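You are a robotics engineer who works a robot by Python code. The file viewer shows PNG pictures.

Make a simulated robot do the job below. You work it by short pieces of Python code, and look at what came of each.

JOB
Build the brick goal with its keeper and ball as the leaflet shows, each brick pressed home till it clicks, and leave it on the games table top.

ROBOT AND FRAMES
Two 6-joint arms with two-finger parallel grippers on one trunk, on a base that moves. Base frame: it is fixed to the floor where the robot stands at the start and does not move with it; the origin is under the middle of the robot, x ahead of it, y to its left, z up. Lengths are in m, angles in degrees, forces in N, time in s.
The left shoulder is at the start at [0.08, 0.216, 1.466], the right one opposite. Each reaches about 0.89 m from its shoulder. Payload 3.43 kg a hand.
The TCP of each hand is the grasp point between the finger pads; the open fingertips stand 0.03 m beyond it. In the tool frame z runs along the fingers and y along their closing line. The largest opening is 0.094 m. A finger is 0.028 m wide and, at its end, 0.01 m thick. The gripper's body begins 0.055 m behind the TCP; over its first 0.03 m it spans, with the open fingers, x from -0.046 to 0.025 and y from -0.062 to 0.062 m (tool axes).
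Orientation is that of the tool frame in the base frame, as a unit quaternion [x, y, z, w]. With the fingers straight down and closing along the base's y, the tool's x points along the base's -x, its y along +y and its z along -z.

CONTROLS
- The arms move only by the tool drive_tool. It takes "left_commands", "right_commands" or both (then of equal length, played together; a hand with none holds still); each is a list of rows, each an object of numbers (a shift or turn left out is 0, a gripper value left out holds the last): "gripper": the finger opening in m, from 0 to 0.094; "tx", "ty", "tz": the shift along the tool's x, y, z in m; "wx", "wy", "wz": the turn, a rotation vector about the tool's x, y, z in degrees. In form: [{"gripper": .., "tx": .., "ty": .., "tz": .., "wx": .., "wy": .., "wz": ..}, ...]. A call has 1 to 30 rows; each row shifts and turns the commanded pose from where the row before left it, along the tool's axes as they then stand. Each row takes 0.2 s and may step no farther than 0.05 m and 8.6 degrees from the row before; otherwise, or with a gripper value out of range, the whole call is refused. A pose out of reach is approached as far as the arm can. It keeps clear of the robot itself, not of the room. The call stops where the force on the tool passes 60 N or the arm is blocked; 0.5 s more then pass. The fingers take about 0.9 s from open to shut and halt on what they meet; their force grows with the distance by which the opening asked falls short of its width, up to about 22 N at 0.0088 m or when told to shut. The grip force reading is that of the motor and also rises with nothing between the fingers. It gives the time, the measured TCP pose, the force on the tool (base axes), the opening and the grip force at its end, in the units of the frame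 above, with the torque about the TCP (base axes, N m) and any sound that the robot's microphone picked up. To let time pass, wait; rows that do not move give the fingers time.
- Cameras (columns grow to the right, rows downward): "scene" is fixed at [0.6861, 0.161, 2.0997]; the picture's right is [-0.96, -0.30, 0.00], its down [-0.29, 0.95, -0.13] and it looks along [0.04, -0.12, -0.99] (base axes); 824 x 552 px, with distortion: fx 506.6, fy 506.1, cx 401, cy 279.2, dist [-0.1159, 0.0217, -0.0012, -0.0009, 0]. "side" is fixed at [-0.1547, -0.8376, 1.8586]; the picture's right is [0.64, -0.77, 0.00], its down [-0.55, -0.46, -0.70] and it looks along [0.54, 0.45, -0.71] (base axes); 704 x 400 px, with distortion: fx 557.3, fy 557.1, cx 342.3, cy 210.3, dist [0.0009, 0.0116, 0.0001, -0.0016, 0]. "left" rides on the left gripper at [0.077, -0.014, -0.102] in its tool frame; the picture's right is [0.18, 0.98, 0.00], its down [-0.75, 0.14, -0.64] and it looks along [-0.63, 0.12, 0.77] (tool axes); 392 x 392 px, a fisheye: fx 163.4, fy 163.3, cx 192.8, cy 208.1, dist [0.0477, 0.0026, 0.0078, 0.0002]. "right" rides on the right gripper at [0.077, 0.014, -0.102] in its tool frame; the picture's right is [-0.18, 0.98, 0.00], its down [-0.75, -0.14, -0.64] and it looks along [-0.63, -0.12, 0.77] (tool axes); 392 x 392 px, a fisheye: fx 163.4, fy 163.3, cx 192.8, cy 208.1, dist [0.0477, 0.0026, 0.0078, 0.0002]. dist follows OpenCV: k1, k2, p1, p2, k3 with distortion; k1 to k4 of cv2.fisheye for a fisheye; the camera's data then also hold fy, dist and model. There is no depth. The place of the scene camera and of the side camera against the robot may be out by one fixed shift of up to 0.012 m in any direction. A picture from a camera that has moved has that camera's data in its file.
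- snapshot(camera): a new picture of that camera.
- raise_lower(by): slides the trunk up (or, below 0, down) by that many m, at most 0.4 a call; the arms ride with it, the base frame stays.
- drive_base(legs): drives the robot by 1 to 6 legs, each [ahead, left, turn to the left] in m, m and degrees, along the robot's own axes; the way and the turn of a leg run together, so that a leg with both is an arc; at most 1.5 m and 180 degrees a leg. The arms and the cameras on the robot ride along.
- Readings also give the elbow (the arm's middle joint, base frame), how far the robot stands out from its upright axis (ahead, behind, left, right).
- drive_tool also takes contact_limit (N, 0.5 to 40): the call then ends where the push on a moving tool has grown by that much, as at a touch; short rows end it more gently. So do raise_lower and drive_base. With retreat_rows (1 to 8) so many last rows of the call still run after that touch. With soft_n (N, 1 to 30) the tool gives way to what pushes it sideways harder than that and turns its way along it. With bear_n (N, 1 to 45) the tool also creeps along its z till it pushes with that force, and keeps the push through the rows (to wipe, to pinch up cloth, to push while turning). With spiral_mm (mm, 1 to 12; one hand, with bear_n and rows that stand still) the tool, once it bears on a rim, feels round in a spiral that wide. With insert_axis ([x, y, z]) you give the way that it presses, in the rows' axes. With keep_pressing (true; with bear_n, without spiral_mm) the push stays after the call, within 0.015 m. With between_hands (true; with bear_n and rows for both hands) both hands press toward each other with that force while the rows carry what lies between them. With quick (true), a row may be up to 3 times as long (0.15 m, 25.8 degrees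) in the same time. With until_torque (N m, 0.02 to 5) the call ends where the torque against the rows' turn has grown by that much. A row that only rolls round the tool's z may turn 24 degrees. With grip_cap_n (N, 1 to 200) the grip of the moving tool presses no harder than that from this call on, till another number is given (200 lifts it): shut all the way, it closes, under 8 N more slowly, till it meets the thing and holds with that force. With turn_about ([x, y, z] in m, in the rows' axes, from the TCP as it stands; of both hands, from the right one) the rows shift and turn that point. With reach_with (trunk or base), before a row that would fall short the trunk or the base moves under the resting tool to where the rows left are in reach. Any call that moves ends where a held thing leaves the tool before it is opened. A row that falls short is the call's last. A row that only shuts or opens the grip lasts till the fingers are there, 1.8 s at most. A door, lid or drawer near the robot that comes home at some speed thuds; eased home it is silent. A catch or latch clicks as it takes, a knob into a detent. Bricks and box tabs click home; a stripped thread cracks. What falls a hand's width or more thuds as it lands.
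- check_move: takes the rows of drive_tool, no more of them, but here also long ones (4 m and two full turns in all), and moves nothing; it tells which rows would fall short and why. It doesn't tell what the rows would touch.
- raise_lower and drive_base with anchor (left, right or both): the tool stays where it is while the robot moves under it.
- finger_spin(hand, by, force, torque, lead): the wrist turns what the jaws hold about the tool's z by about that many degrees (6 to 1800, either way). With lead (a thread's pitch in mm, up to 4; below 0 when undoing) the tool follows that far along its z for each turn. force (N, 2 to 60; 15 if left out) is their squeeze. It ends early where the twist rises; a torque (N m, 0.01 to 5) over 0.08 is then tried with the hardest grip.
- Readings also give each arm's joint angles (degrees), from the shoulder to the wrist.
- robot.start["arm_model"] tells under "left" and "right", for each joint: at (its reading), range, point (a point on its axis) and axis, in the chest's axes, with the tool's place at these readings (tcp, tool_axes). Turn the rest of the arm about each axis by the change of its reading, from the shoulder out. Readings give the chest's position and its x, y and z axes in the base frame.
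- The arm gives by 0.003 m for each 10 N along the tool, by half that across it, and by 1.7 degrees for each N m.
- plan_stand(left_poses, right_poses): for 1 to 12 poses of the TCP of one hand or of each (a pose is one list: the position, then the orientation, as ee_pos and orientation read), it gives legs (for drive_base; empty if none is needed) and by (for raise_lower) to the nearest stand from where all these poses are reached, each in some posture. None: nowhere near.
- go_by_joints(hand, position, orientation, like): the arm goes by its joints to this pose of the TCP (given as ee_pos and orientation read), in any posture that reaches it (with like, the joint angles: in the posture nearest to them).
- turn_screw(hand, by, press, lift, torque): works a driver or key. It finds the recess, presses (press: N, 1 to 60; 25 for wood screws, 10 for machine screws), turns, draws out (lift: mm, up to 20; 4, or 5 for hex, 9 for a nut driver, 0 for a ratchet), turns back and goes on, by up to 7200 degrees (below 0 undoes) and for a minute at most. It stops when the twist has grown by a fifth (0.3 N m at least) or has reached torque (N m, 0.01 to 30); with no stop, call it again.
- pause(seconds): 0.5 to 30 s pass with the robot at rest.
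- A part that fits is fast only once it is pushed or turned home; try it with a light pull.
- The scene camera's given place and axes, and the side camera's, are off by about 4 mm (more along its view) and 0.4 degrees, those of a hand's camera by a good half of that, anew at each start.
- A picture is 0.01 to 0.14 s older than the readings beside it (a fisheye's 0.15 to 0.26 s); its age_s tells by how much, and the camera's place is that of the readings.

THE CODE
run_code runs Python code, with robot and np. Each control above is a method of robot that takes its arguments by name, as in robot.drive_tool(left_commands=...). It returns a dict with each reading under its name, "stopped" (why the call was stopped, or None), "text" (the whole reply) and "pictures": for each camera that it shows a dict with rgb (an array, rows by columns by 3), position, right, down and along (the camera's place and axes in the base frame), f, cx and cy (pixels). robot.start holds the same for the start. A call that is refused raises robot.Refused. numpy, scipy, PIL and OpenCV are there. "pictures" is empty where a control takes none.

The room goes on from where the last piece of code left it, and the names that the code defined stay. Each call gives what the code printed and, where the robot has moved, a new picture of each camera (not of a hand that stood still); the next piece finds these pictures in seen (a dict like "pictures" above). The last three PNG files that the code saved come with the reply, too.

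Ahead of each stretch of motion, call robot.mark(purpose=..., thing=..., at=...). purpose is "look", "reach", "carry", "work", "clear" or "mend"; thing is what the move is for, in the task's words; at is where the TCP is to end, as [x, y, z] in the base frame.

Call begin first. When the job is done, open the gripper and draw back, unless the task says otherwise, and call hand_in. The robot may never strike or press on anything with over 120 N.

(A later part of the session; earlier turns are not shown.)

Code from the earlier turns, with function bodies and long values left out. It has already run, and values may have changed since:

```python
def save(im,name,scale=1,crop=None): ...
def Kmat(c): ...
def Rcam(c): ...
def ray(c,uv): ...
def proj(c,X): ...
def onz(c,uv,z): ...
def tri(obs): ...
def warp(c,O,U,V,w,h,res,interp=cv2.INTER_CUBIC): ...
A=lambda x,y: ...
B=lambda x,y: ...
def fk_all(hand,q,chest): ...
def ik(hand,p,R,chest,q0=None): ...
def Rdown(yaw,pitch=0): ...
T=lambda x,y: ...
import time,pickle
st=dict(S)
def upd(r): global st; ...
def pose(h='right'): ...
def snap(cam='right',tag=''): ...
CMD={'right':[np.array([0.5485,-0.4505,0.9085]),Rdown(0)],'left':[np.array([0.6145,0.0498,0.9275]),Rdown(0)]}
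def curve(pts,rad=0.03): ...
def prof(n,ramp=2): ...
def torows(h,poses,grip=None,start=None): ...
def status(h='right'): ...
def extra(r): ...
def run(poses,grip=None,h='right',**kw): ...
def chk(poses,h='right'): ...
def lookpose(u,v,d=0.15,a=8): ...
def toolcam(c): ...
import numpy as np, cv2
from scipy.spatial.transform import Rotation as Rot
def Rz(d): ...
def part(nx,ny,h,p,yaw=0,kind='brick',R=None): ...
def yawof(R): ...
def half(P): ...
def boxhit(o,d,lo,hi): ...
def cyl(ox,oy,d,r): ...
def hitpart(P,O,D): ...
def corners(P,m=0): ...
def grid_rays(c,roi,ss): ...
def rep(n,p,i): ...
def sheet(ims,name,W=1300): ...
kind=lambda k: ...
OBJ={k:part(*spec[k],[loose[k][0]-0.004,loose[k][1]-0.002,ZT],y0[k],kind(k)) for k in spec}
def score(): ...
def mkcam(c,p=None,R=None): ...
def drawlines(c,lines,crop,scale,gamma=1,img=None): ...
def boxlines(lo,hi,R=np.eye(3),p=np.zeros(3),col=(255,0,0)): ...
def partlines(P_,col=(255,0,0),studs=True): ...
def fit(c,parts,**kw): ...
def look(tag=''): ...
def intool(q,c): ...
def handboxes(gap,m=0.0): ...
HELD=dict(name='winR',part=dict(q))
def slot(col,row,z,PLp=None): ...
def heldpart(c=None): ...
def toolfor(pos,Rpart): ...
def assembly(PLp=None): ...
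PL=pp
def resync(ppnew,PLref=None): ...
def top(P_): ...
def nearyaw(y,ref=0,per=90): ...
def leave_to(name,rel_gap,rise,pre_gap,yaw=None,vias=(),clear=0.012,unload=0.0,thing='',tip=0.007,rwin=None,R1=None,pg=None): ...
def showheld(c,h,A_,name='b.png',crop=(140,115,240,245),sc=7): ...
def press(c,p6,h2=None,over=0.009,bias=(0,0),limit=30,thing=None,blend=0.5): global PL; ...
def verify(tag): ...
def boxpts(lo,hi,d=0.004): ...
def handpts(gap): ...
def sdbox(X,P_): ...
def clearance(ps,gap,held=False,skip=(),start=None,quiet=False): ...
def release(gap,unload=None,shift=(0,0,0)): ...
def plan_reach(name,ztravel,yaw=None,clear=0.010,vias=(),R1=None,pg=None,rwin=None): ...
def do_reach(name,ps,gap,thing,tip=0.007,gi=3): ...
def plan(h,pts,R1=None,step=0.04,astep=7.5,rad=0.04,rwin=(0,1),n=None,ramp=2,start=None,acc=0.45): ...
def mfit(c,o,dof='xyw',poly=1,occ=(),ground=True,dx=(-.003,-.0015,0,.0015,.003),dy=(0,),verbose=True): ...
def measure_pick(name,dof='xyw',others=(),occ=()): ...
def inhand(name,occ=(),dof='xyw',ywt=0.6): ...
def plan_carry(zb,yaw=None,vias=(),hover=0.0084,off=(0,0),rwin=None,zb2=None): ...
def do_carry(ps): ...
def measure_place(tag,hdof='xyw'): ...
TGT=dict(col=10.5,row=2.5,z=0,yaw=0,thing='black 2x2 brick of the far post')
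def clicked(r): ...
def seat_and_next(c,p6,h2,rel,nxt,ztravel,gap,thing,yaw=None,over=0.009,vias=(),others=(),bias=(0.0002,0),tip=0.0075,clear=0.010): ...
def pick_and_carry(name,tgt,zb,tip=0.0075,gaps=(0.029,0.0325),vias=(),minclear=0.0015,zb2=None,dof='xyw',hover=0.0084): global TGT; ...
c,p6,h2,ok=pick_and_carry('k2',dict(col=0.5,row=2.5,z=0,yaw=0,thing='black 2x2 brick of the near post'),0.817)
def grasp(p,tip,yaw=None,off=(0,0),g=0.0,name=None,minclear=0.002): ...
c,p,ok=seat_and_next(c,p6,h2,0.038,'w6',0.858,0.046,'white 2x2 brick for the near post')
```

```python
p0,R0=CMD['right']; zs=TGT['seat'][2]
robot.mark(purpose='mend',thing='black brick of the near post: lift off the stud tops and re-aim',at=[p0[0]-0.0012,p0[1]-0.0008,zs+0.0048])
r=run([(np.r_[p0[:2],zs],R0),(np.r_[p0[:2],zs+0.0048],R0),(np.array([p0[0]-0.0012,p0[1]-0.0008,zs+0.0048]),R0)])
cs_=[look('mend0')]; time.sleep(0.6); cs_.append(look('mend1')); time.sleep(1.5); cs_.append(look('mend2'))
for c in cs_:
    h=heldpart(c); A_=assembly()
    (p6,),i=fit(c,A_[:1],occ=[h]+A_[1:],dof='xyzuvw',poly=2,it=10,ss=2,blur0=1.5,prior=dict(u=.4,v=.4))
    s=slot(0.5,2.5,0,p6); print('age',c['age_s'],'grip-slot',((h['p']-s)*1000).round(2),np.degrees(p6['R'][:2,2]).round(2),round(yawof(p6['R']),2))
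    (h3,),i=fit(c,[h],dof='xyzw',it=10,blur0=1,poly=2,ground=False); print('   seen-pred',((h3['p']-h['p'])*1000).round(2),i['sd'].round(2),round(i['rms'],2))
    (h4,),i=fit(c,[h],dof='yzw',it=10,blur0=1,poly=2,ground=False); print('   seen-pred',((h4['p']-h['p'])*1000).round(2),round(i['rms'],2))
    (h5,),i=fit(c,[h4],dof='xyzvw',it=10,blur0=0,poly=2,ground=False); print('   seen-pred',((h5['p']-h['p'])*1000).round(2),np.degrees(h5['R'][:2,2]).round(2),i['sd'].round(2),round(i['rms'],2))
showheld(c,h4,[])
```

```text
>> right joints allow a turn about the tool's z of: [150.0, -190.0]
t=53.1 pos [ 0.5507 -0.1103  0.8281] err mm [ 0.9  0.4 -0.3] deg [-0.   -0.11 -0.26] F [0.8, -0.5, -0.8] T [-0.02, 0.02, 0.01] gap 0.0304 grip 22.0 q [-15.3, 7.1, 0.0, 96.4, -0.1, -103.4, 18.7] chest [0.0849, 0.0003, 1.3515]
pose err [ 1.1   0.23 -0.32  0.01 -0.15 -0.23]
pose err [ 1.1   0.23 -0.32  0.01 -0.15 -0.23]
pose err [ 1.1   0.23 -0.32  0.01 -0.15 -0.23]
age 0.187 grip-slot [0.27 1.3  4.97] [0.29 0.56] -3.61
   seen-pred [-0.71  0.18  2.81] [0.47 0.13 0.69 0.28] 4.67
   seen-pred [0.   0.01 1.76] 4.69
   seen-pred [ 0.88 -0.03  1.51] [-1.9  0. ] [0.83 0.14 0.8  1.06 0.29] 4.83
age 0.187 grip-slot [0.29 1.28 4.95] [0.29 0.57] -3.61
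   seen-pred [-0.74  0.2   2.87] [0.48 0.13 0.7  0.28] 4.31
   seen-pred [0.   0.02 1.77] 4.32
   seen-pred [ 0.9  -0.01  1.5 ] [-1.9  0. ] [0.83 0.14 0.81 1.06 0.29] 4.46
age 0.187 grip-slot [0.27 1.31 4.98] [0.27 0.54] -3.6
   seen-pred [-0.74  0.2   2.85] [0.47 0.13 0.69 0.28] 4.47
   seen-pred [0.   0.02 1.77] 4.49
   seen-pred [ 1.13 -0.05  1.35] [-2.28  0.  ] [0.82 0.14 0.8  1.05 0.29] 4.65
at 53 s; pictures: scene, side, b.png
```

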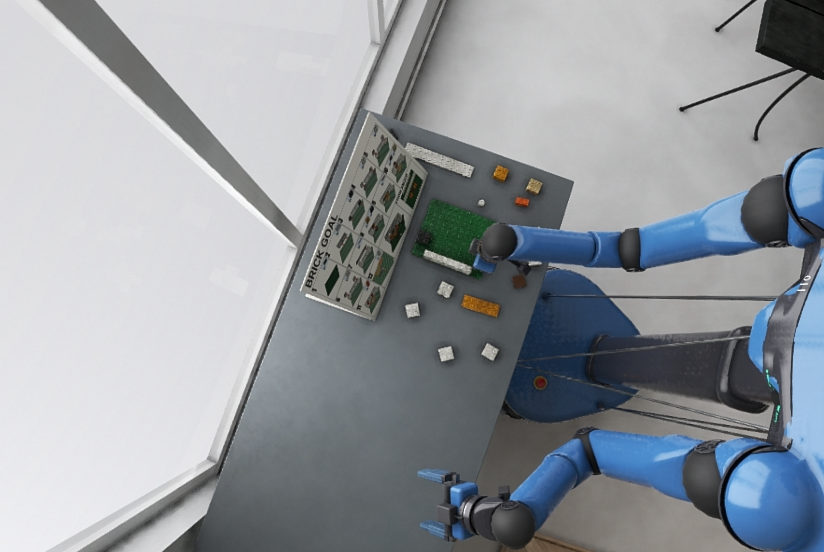

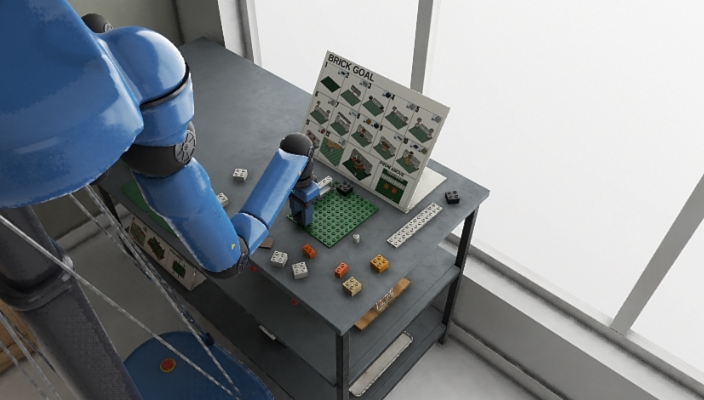

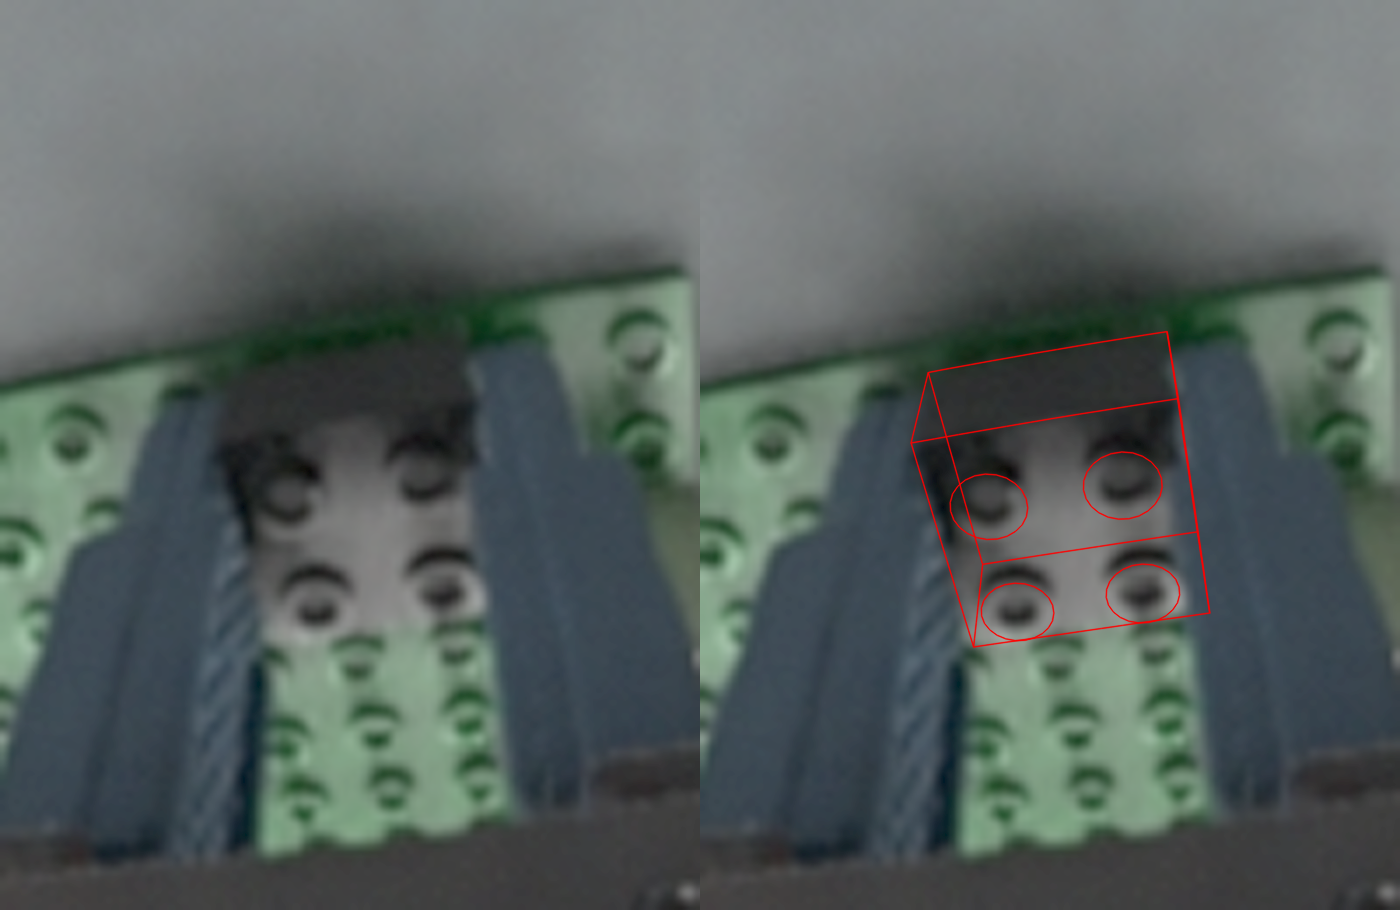

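```python
HELD['p']=intool(h4,c)[0]
def setPL(p6):
    global PL
    s_=slot(TGT['col'],TGT['row'],TGT['z'],p6); PL=dict(p6); PL['R']=Rz(yawof(p6['R'])); PL['p']=PL['p']+s_-slot(TGT['col'],TGT['row'],TGT['z'])
def offset(tag,show=True):
    c=look(tag); h=heldpart(c); A_=assembly(); oc=[h]+[OBJ[k] for k in OBJ if k!=HELD['name']]
    (pp,),i=fit(c,A_[:1],occ=oc+A_[1:],dof='xyzw',poly=1,it=8,ss=2,blur0=2)
    (p6,),i=fit(c,[pp],occ=oc+assembly(pp)[1:],dof='xyzuvw',poly=2,it=6,ss=2,blur0=0,prior=dict(u=.4,v=.4))
    d=h['p']-slot(TGT['col'],TGT['row'],TGT['z'],p6); print('held-slot',(d*1000).round(2),'yaw',round(yawof(h['R'])-yawof(p6['R'])-TGT['yaw'],2),'res',round(i['mean'],1),'n',i['n'])
    if show: showheld(c,h,assembly(p6)[1:])
    return c,p6,d
def set_on(c,p6,h2=None,blend=0.5,bias=(0.0001,0),depth=0.0012,purpose='carry',gain=1.0):
    if h2 is not None:
        h=heldpart(c); hh=dict(h); hh['p']=h['p']+blend*(h2['p']-h['p']); HELD['p']=intool(hh,c)[0]
    setPL(p6)
    pt,Rt=toolfor(slot(TGT['col'],TGT['row'],TGT['z'])+PL['R']@[bias[0],bias[1],0],PL['R']@Rz(TGT['yaw'])); p0=CMD['right'][0]
    pt[:2]=p0[:2]+gain*(pt-p0)[:2]
    print('corr mm',((pt-p0)*1000).round(2),'deg',Rot.from_matrix(Rt@CMD['right'][1].T).as_rotvec(degrees=True).round(2))
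    z1=min(p0[2],pt[2]+0.0062); n=int(np.ceil((z1-pt[2]-depth)/0.0026))
    ps=[(np.r_[pt[:2],z1],Rt)]+[(np.r_[pt[:2],z],Rt) for z in np.linspace(z1,pt[2]+depth,n+1)[1:]]
    robot.mark(purpose=purpose,thing=TGT['thing']+' onto its studs',at=pt.tolist())
    TGT['seat']=pt
    r=run(ps,contact_limit=15); TGT['click']=clicked(r)
    return offset('set '+HELD['name'])
def push(over=0.009,limit=32):
    p0,R0=CMD['right']; z=TGT['seat'][2]-over; n=int(np.ceil((p0[2]-z)/0.003))
    robot.mark(purpose='work',thing='press the '+TGT['thing']+' home',at=TGT['seat'].tolist())
    r=run([(np.r_[p0[:2],zz],R0) for zz in np.linspace(p0[2],z,n+1)[1:]],contact_limit=limit)
    TGT['click']=TGT.get('click',False) or clicked(r)
    return r
c,p6,d=set_on(c,p6,purpose='mend',bias=(0,0))
```

```text
corr mm [-0.27 -1.33 -6.75] deg [ 0.    0.   -0.04]
  >> right joints allow a turn about the tool's z of: [150.0, -190.0]
t=54.0 pos [ 0.5504 -0.1114  0.8259] err mm [0.9 0.6 3.1] deg [-0.01 -0.34 -0.33] F [-1.5, -0.8, 8.5] T [0.05, -0.02, -0.01] gap 0.0304 grip 22.3 q [-15.2, 6.9, 0.0, 96.1, -0.1, -102.7, 18.6] chest [0.084, -0.0, 1.3506]
pose err [ 0.37  0.08  2.98  0.05 -0.4  -0.25]
held-slot [-0.52 -0.89  4.62] yaw -0.03 res 4.3 n 4694
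at 54 s; pictures: scene, side, b.png
```

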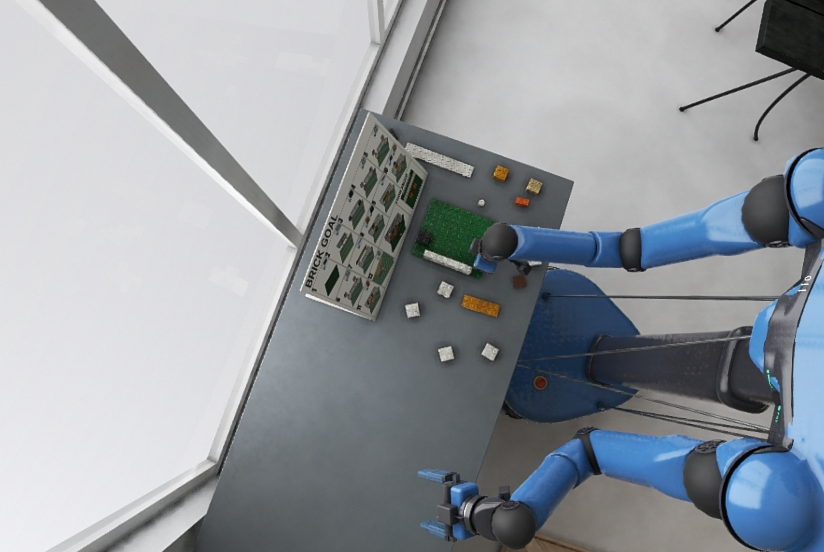

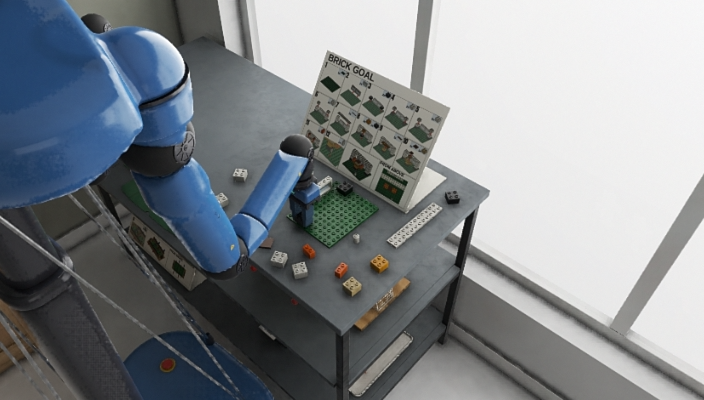

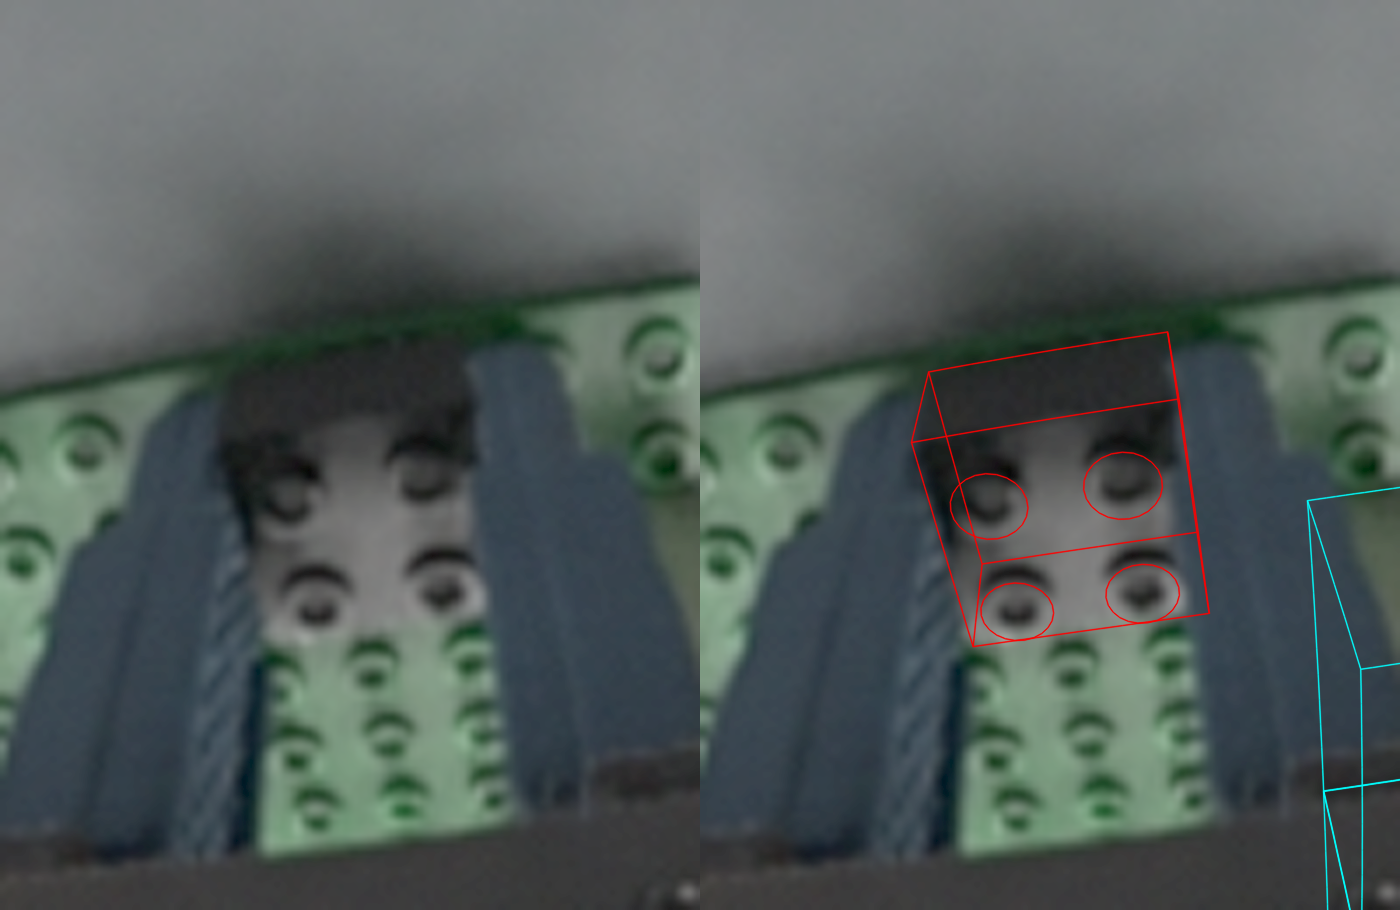

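```python
def slide(d,gain=1.3):
    p0,R0=CMD['right']; dd=-np.r_[d[:2],0]*gain
    robot.mark(purpose='mend',thing=TGT['thing']+': slide onto its studs',at=(TGT['seat']+dd).tolist())
    r=run([(p0+dd*0.6,R0),(p0+dd,R0),(p0+dd,R0),(p0+dd,R0)]); TGT['click']=TGT.get('click',False) or clicked(r)
    TGT['seat']=TGT['seat']+dd
    return offset('slid '+HELD['name'])
c,p6,d=slide(d)
```

```text
>> right joints allow a turn about the tool's z of: [150.0, -190.0]
t=54.9 pos [ 0.5504 -0.1111  0.8259] err mm [ 0.2 -0.3  3.1] deg [-0.24 -0.45 -0.33] F [-1.0, -2.5, 7.7] T [-0.04, -0.1, -0.05] gap 0.0304 grip 22.1 q [-15.3, 6.8, 0.0, 96.2, -0.2, -102.7, 18.7] chest [0.0843, -0.0002, 1.3504]
pose err [-0.45 -0.22  2.18 -0.15 -0.47 -0.27]
held-slot [-0.44 -0.88  4.49] yaw -0.06 res 4.6 n 4698
at 55 s; pictures: scene, side, b.png
```

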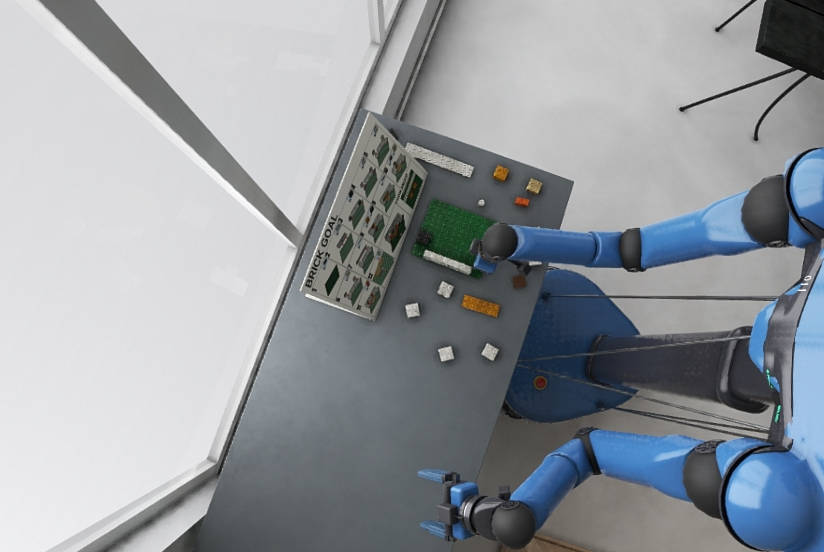

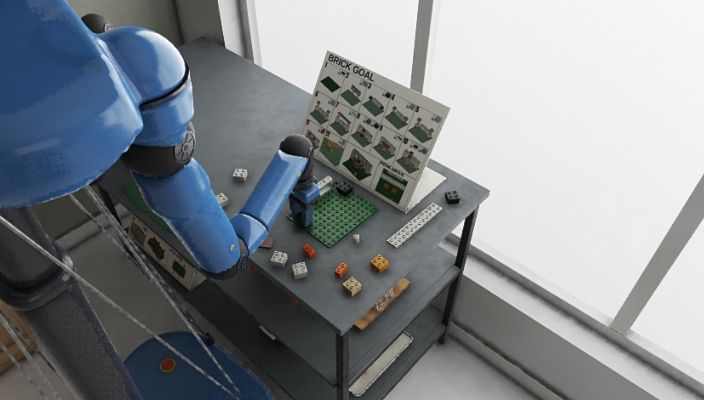

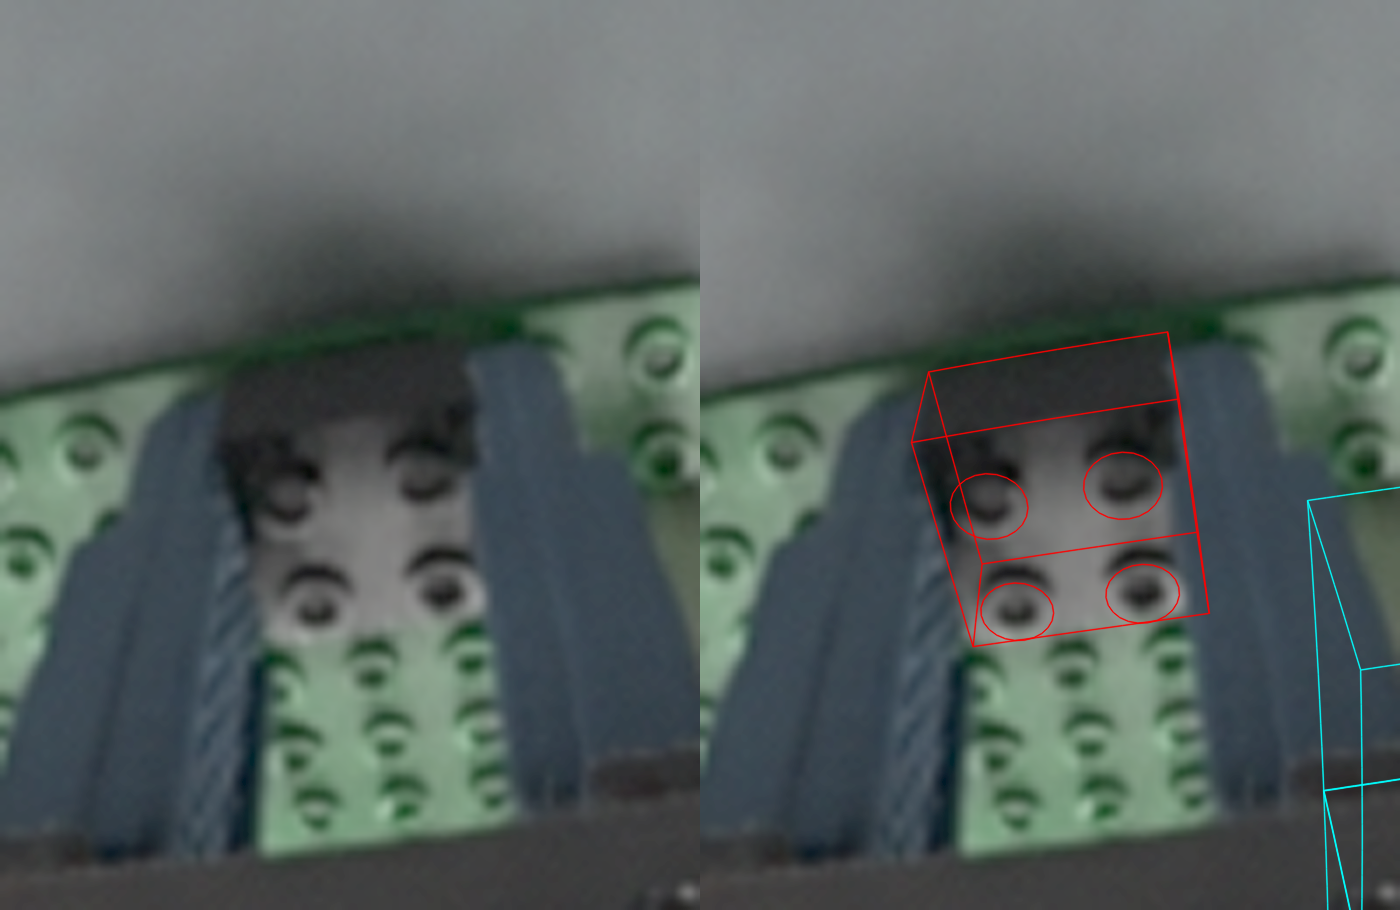

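```python
p0,R0=CMD['right']; up=p0+[0,0,0.0043]
robot.mark(purpose='mend',thing=TGT['thing']+': unload and re-aim',at=up.tolist())
r=run([(up,R0)]*3)
c,p6,d=offset('unloaded')
```

```text
>> right joints allow a turn about the tool's z of: [150.0, -190.0]
t=55.9 pos [ 0.5485 -0.1096  0.8275] err mm [-1.7  1.2  0.4] deg [-0.   -0.11 -0.22] F [0.1, -0.5, 0.0] T [-0.01, 0.02, -0.01] gap 0.0304 grip 22.4 q [-15.5, 7.1, 0.0, 96.2, -0.1, -103.3, 18.8] chest [0.0851, 0.0, 1.3504]
pose err [-0.6   0.93  0.28 -0.03 -0.1  -0.17]
held-slot [0.   1.1  6.68] yaw 0.01 res 4.7 n 4782
at 56 s; pictures: scene, side, b.png
```

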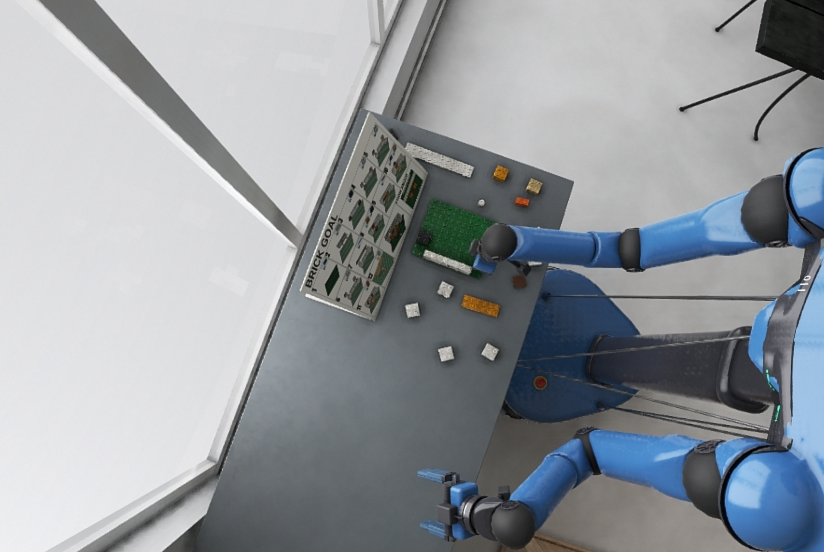

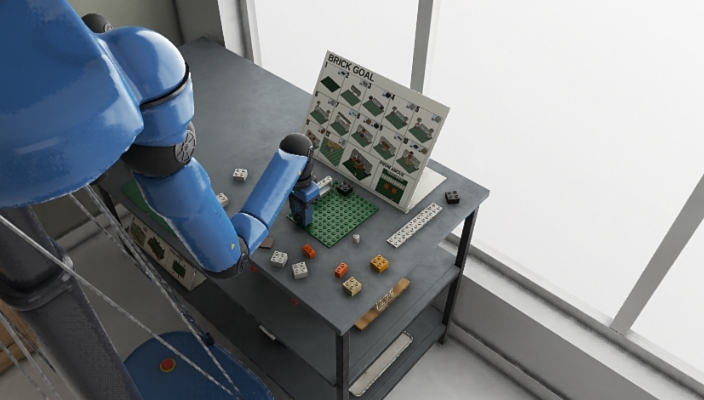

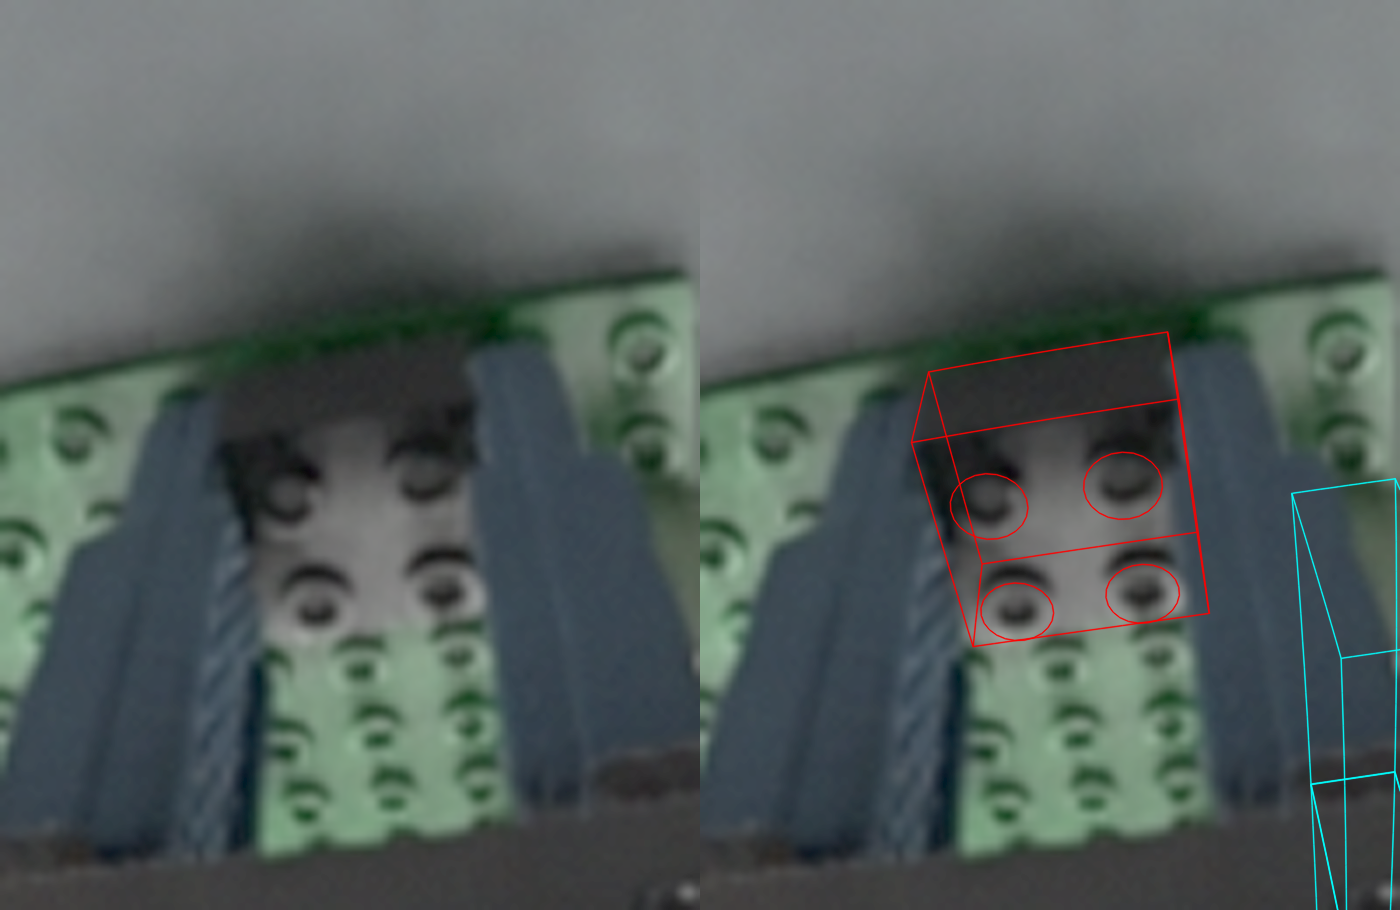

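```python
def nudge(d,still=2,purpose='carry',dz=0.0,dyaw=0.0):
    p0,R0=CMD['right']; q=p0-np.r_[d[:2],0]+[0,0,dz]; R1=Rz(dyaw)@R0
    robot.mark(purpose=purpose,thing=TGT['thing']+' over its studs',at=q.tolist())
    n=1 if np.linalg.norm(d[:2])<0.0015 else 2
    run([(p0+(q-p0)*(k+1)/n,R1) for k in range(n)]+[(q,R1)]*still)
    return offset('nudged '+HELD['name'])
c,p6,d=nudge(d,purpose='mend')
if np.linalg.norm(d[:2])<0.0005:
    c,p6,d=set_on(c,p6,purpose='mend',gain=0)
```

```text
>> right joints allow a turn about the tool's z of: [150.0, -190.0]
t=56.5 pos [ 0.5517 -0.1098  0.8269] err mm [ 1.5  2.1 -0.2] deg [-0.   -0.11 -0.22] F [0.8, 0.4, 0.2] T [0.02, -0.03, -0.01] gap 0.0304 grip 21.9 q [-15.3, 7.1, 0.0, 96.2, -0.1, -103.2, 18.7] chest [0.0853, 0.0, 1.3504]
pose err [ 1.1   1.88  0.18 -0.01 -0.17 -0.21]
held-slot [0.51 0.07 6.11] yaw -0.01 res 5.1 n 4844
at 57 s; pictures: scene, side, b.png
```

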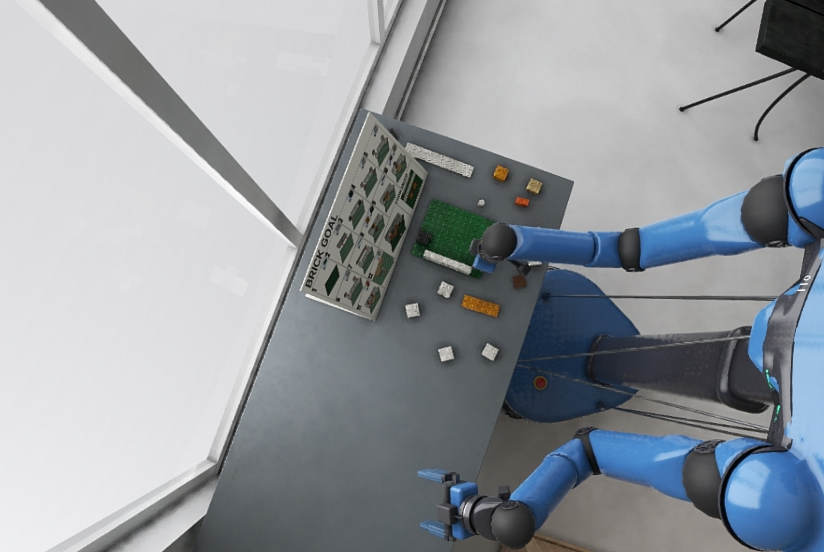

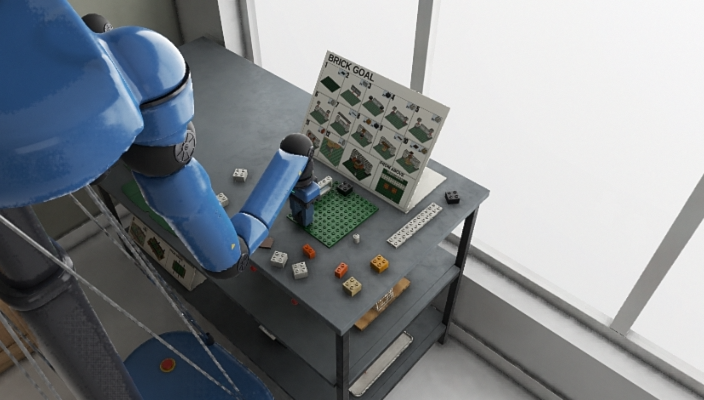

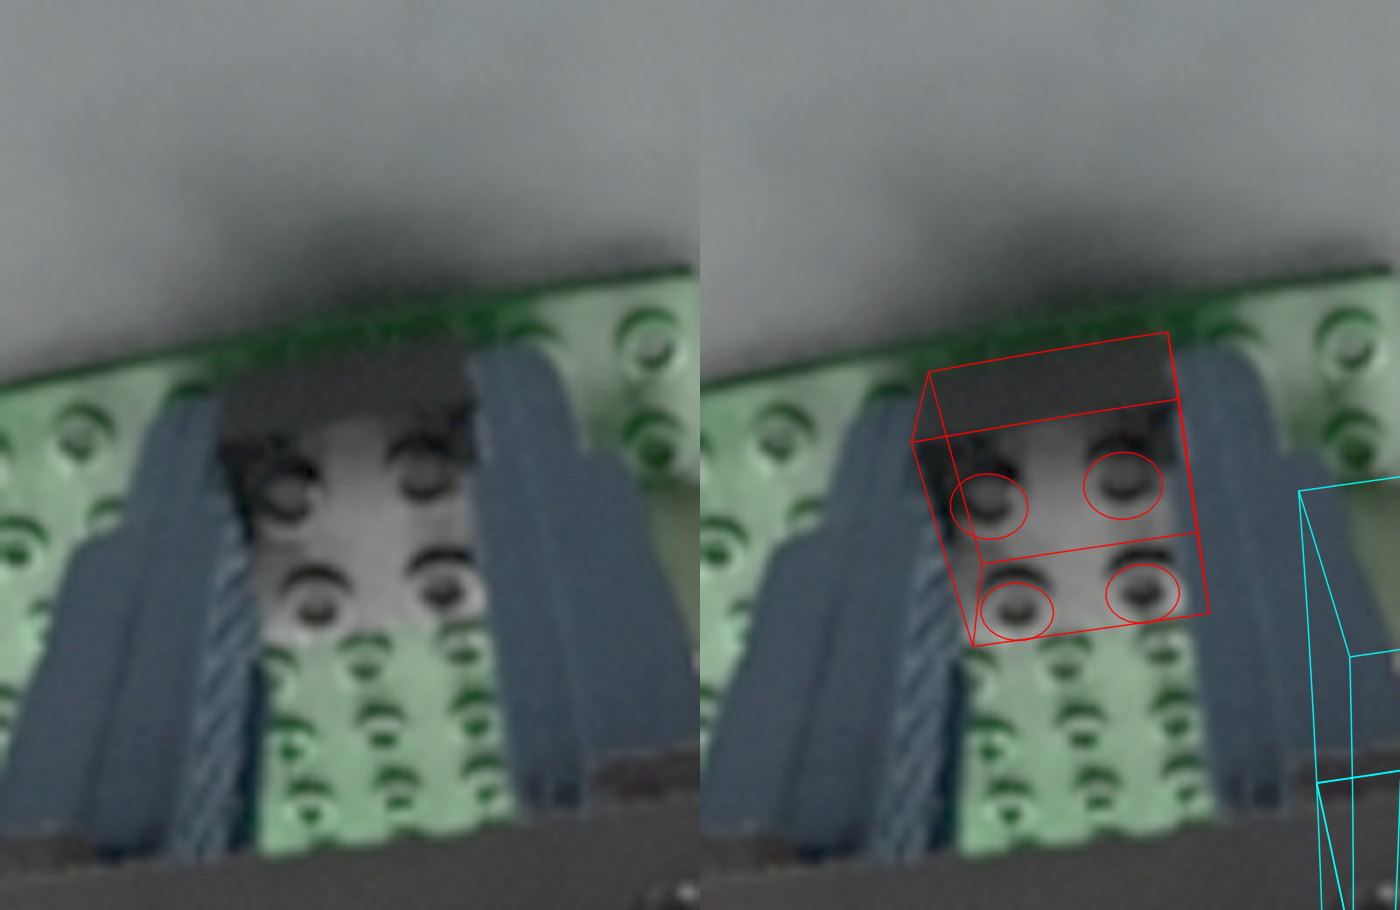

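```python
c,p6,d=set_on(c,p6,purpose='mend',gain=0.3)
if d[2]<0.003:
    r=push(); verify('pressed k2'); print('click',TGT['click'])
```

```text
corr mm [-0.12 -0.02 -6.11] deg [0.   0.   0.01]
  >> right joints allow a turn about the tool's z of: [150.0, -190.0]
t=57.5 pos [ 0.5501 -0.1121  0.825 ] err mm [ 0.1 -0.1  2.8] deg [-0.12 -0.23 -0.22] F [-1.3, -0.7, 6.3] T [0.02, 0.03, -0.02] gap 0.0304 grip 22.4 q [-15.3, 7.1, 0.0, 95.6, -0.1, -102.6, 18.7] chest [0.0828, -0.0005, 1.3496]
pose err [ 0.32  0.51  2.29 -0.05 -0.24 -0.22]
held-slot [0.57 0.41 3.24] yaw -0.18 res 5.0 n 4798
at 58 s; pictures: scene, side, b.png
```

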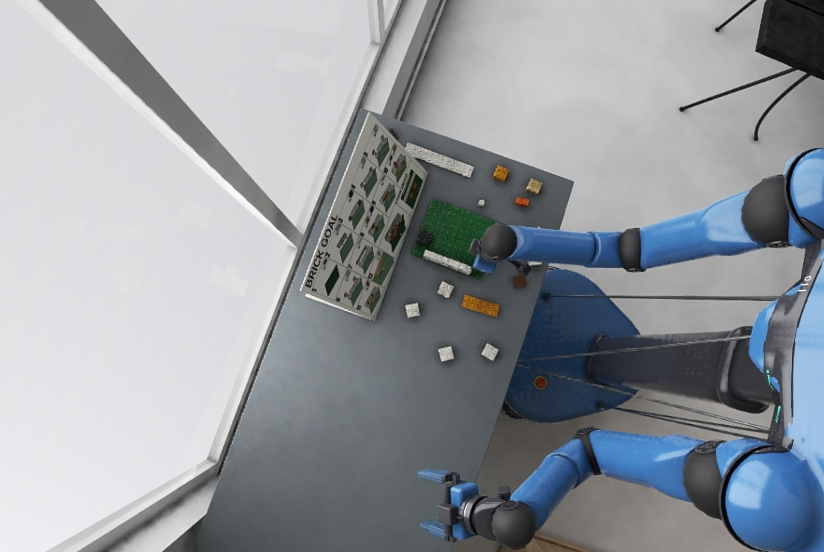

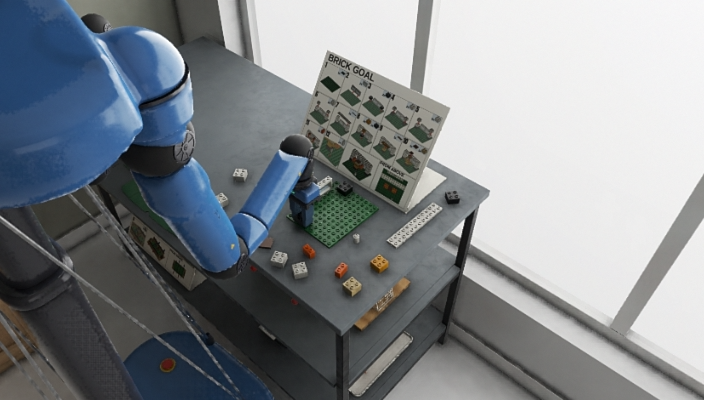

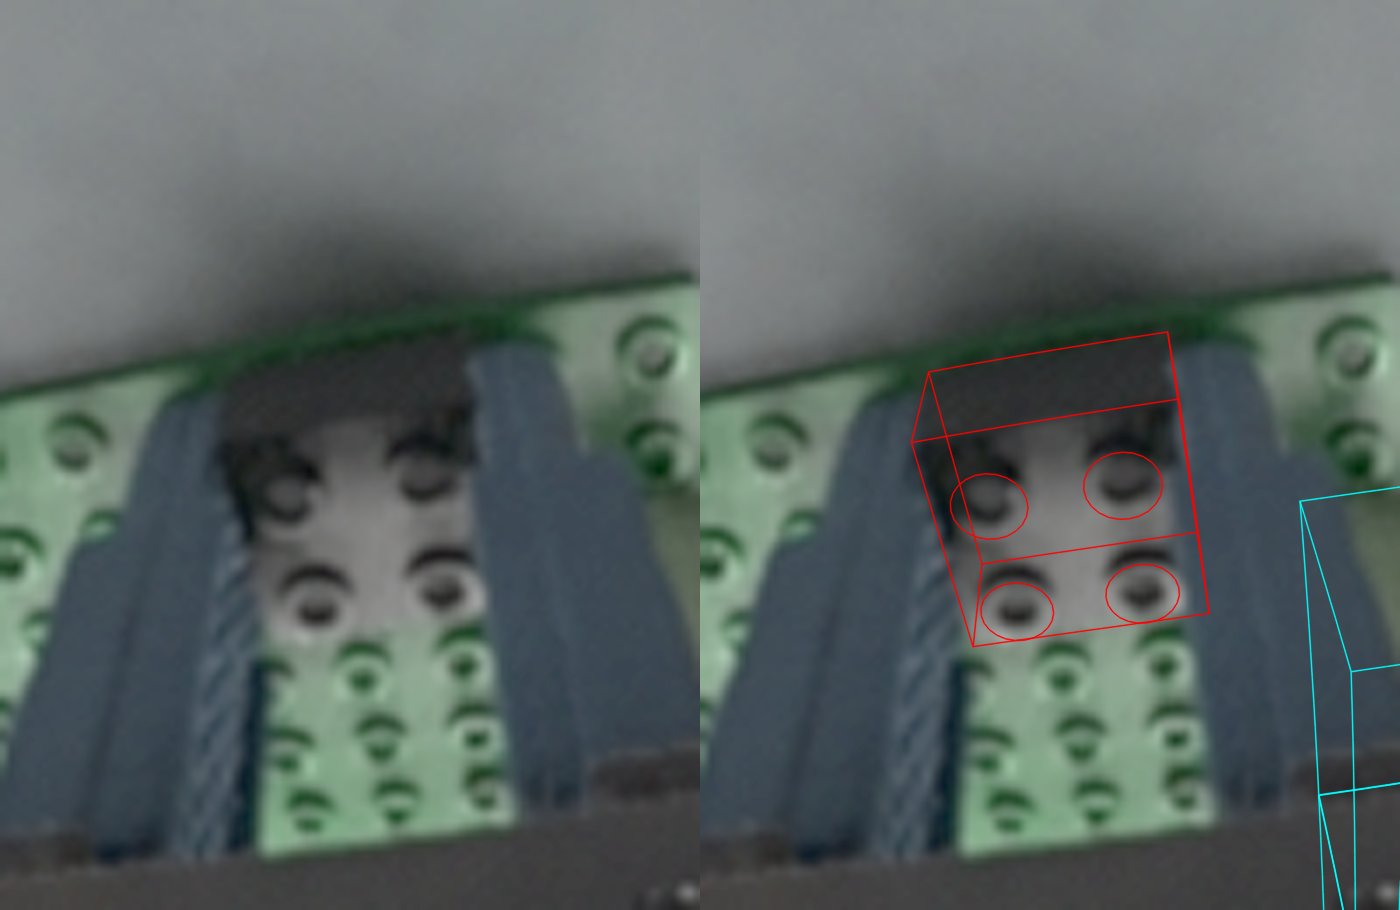

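```python
r=push(); verify('pressed k2'); print('click',TGT['click'])
```

```text
>> right joints allow a turn about the tool's z of: [150.0, -190.0] | heard: click
t=58.6 pos [ 0.5504 -0.1102  0.8213] err mm [0.4 1.8 9.3] deg [ 0.1  -0.69 -0.11] F [-1.5, -0.4, 20.8] T [-0.01, -0.11, 0.03] gap 0.0304 grip 22.2 q [-15.2, 6.9, 0.0, 95.2, -0.1, -101.5, 18.6] chest [0.0811, 0.0012, 1.3513]
grip-slot [ 0.67  0.32 -0.11] seen-slot [0.54 0.34 0.05] yaw 0.02
click True
at 59 s; pictures: scene, right, side, b.png
```

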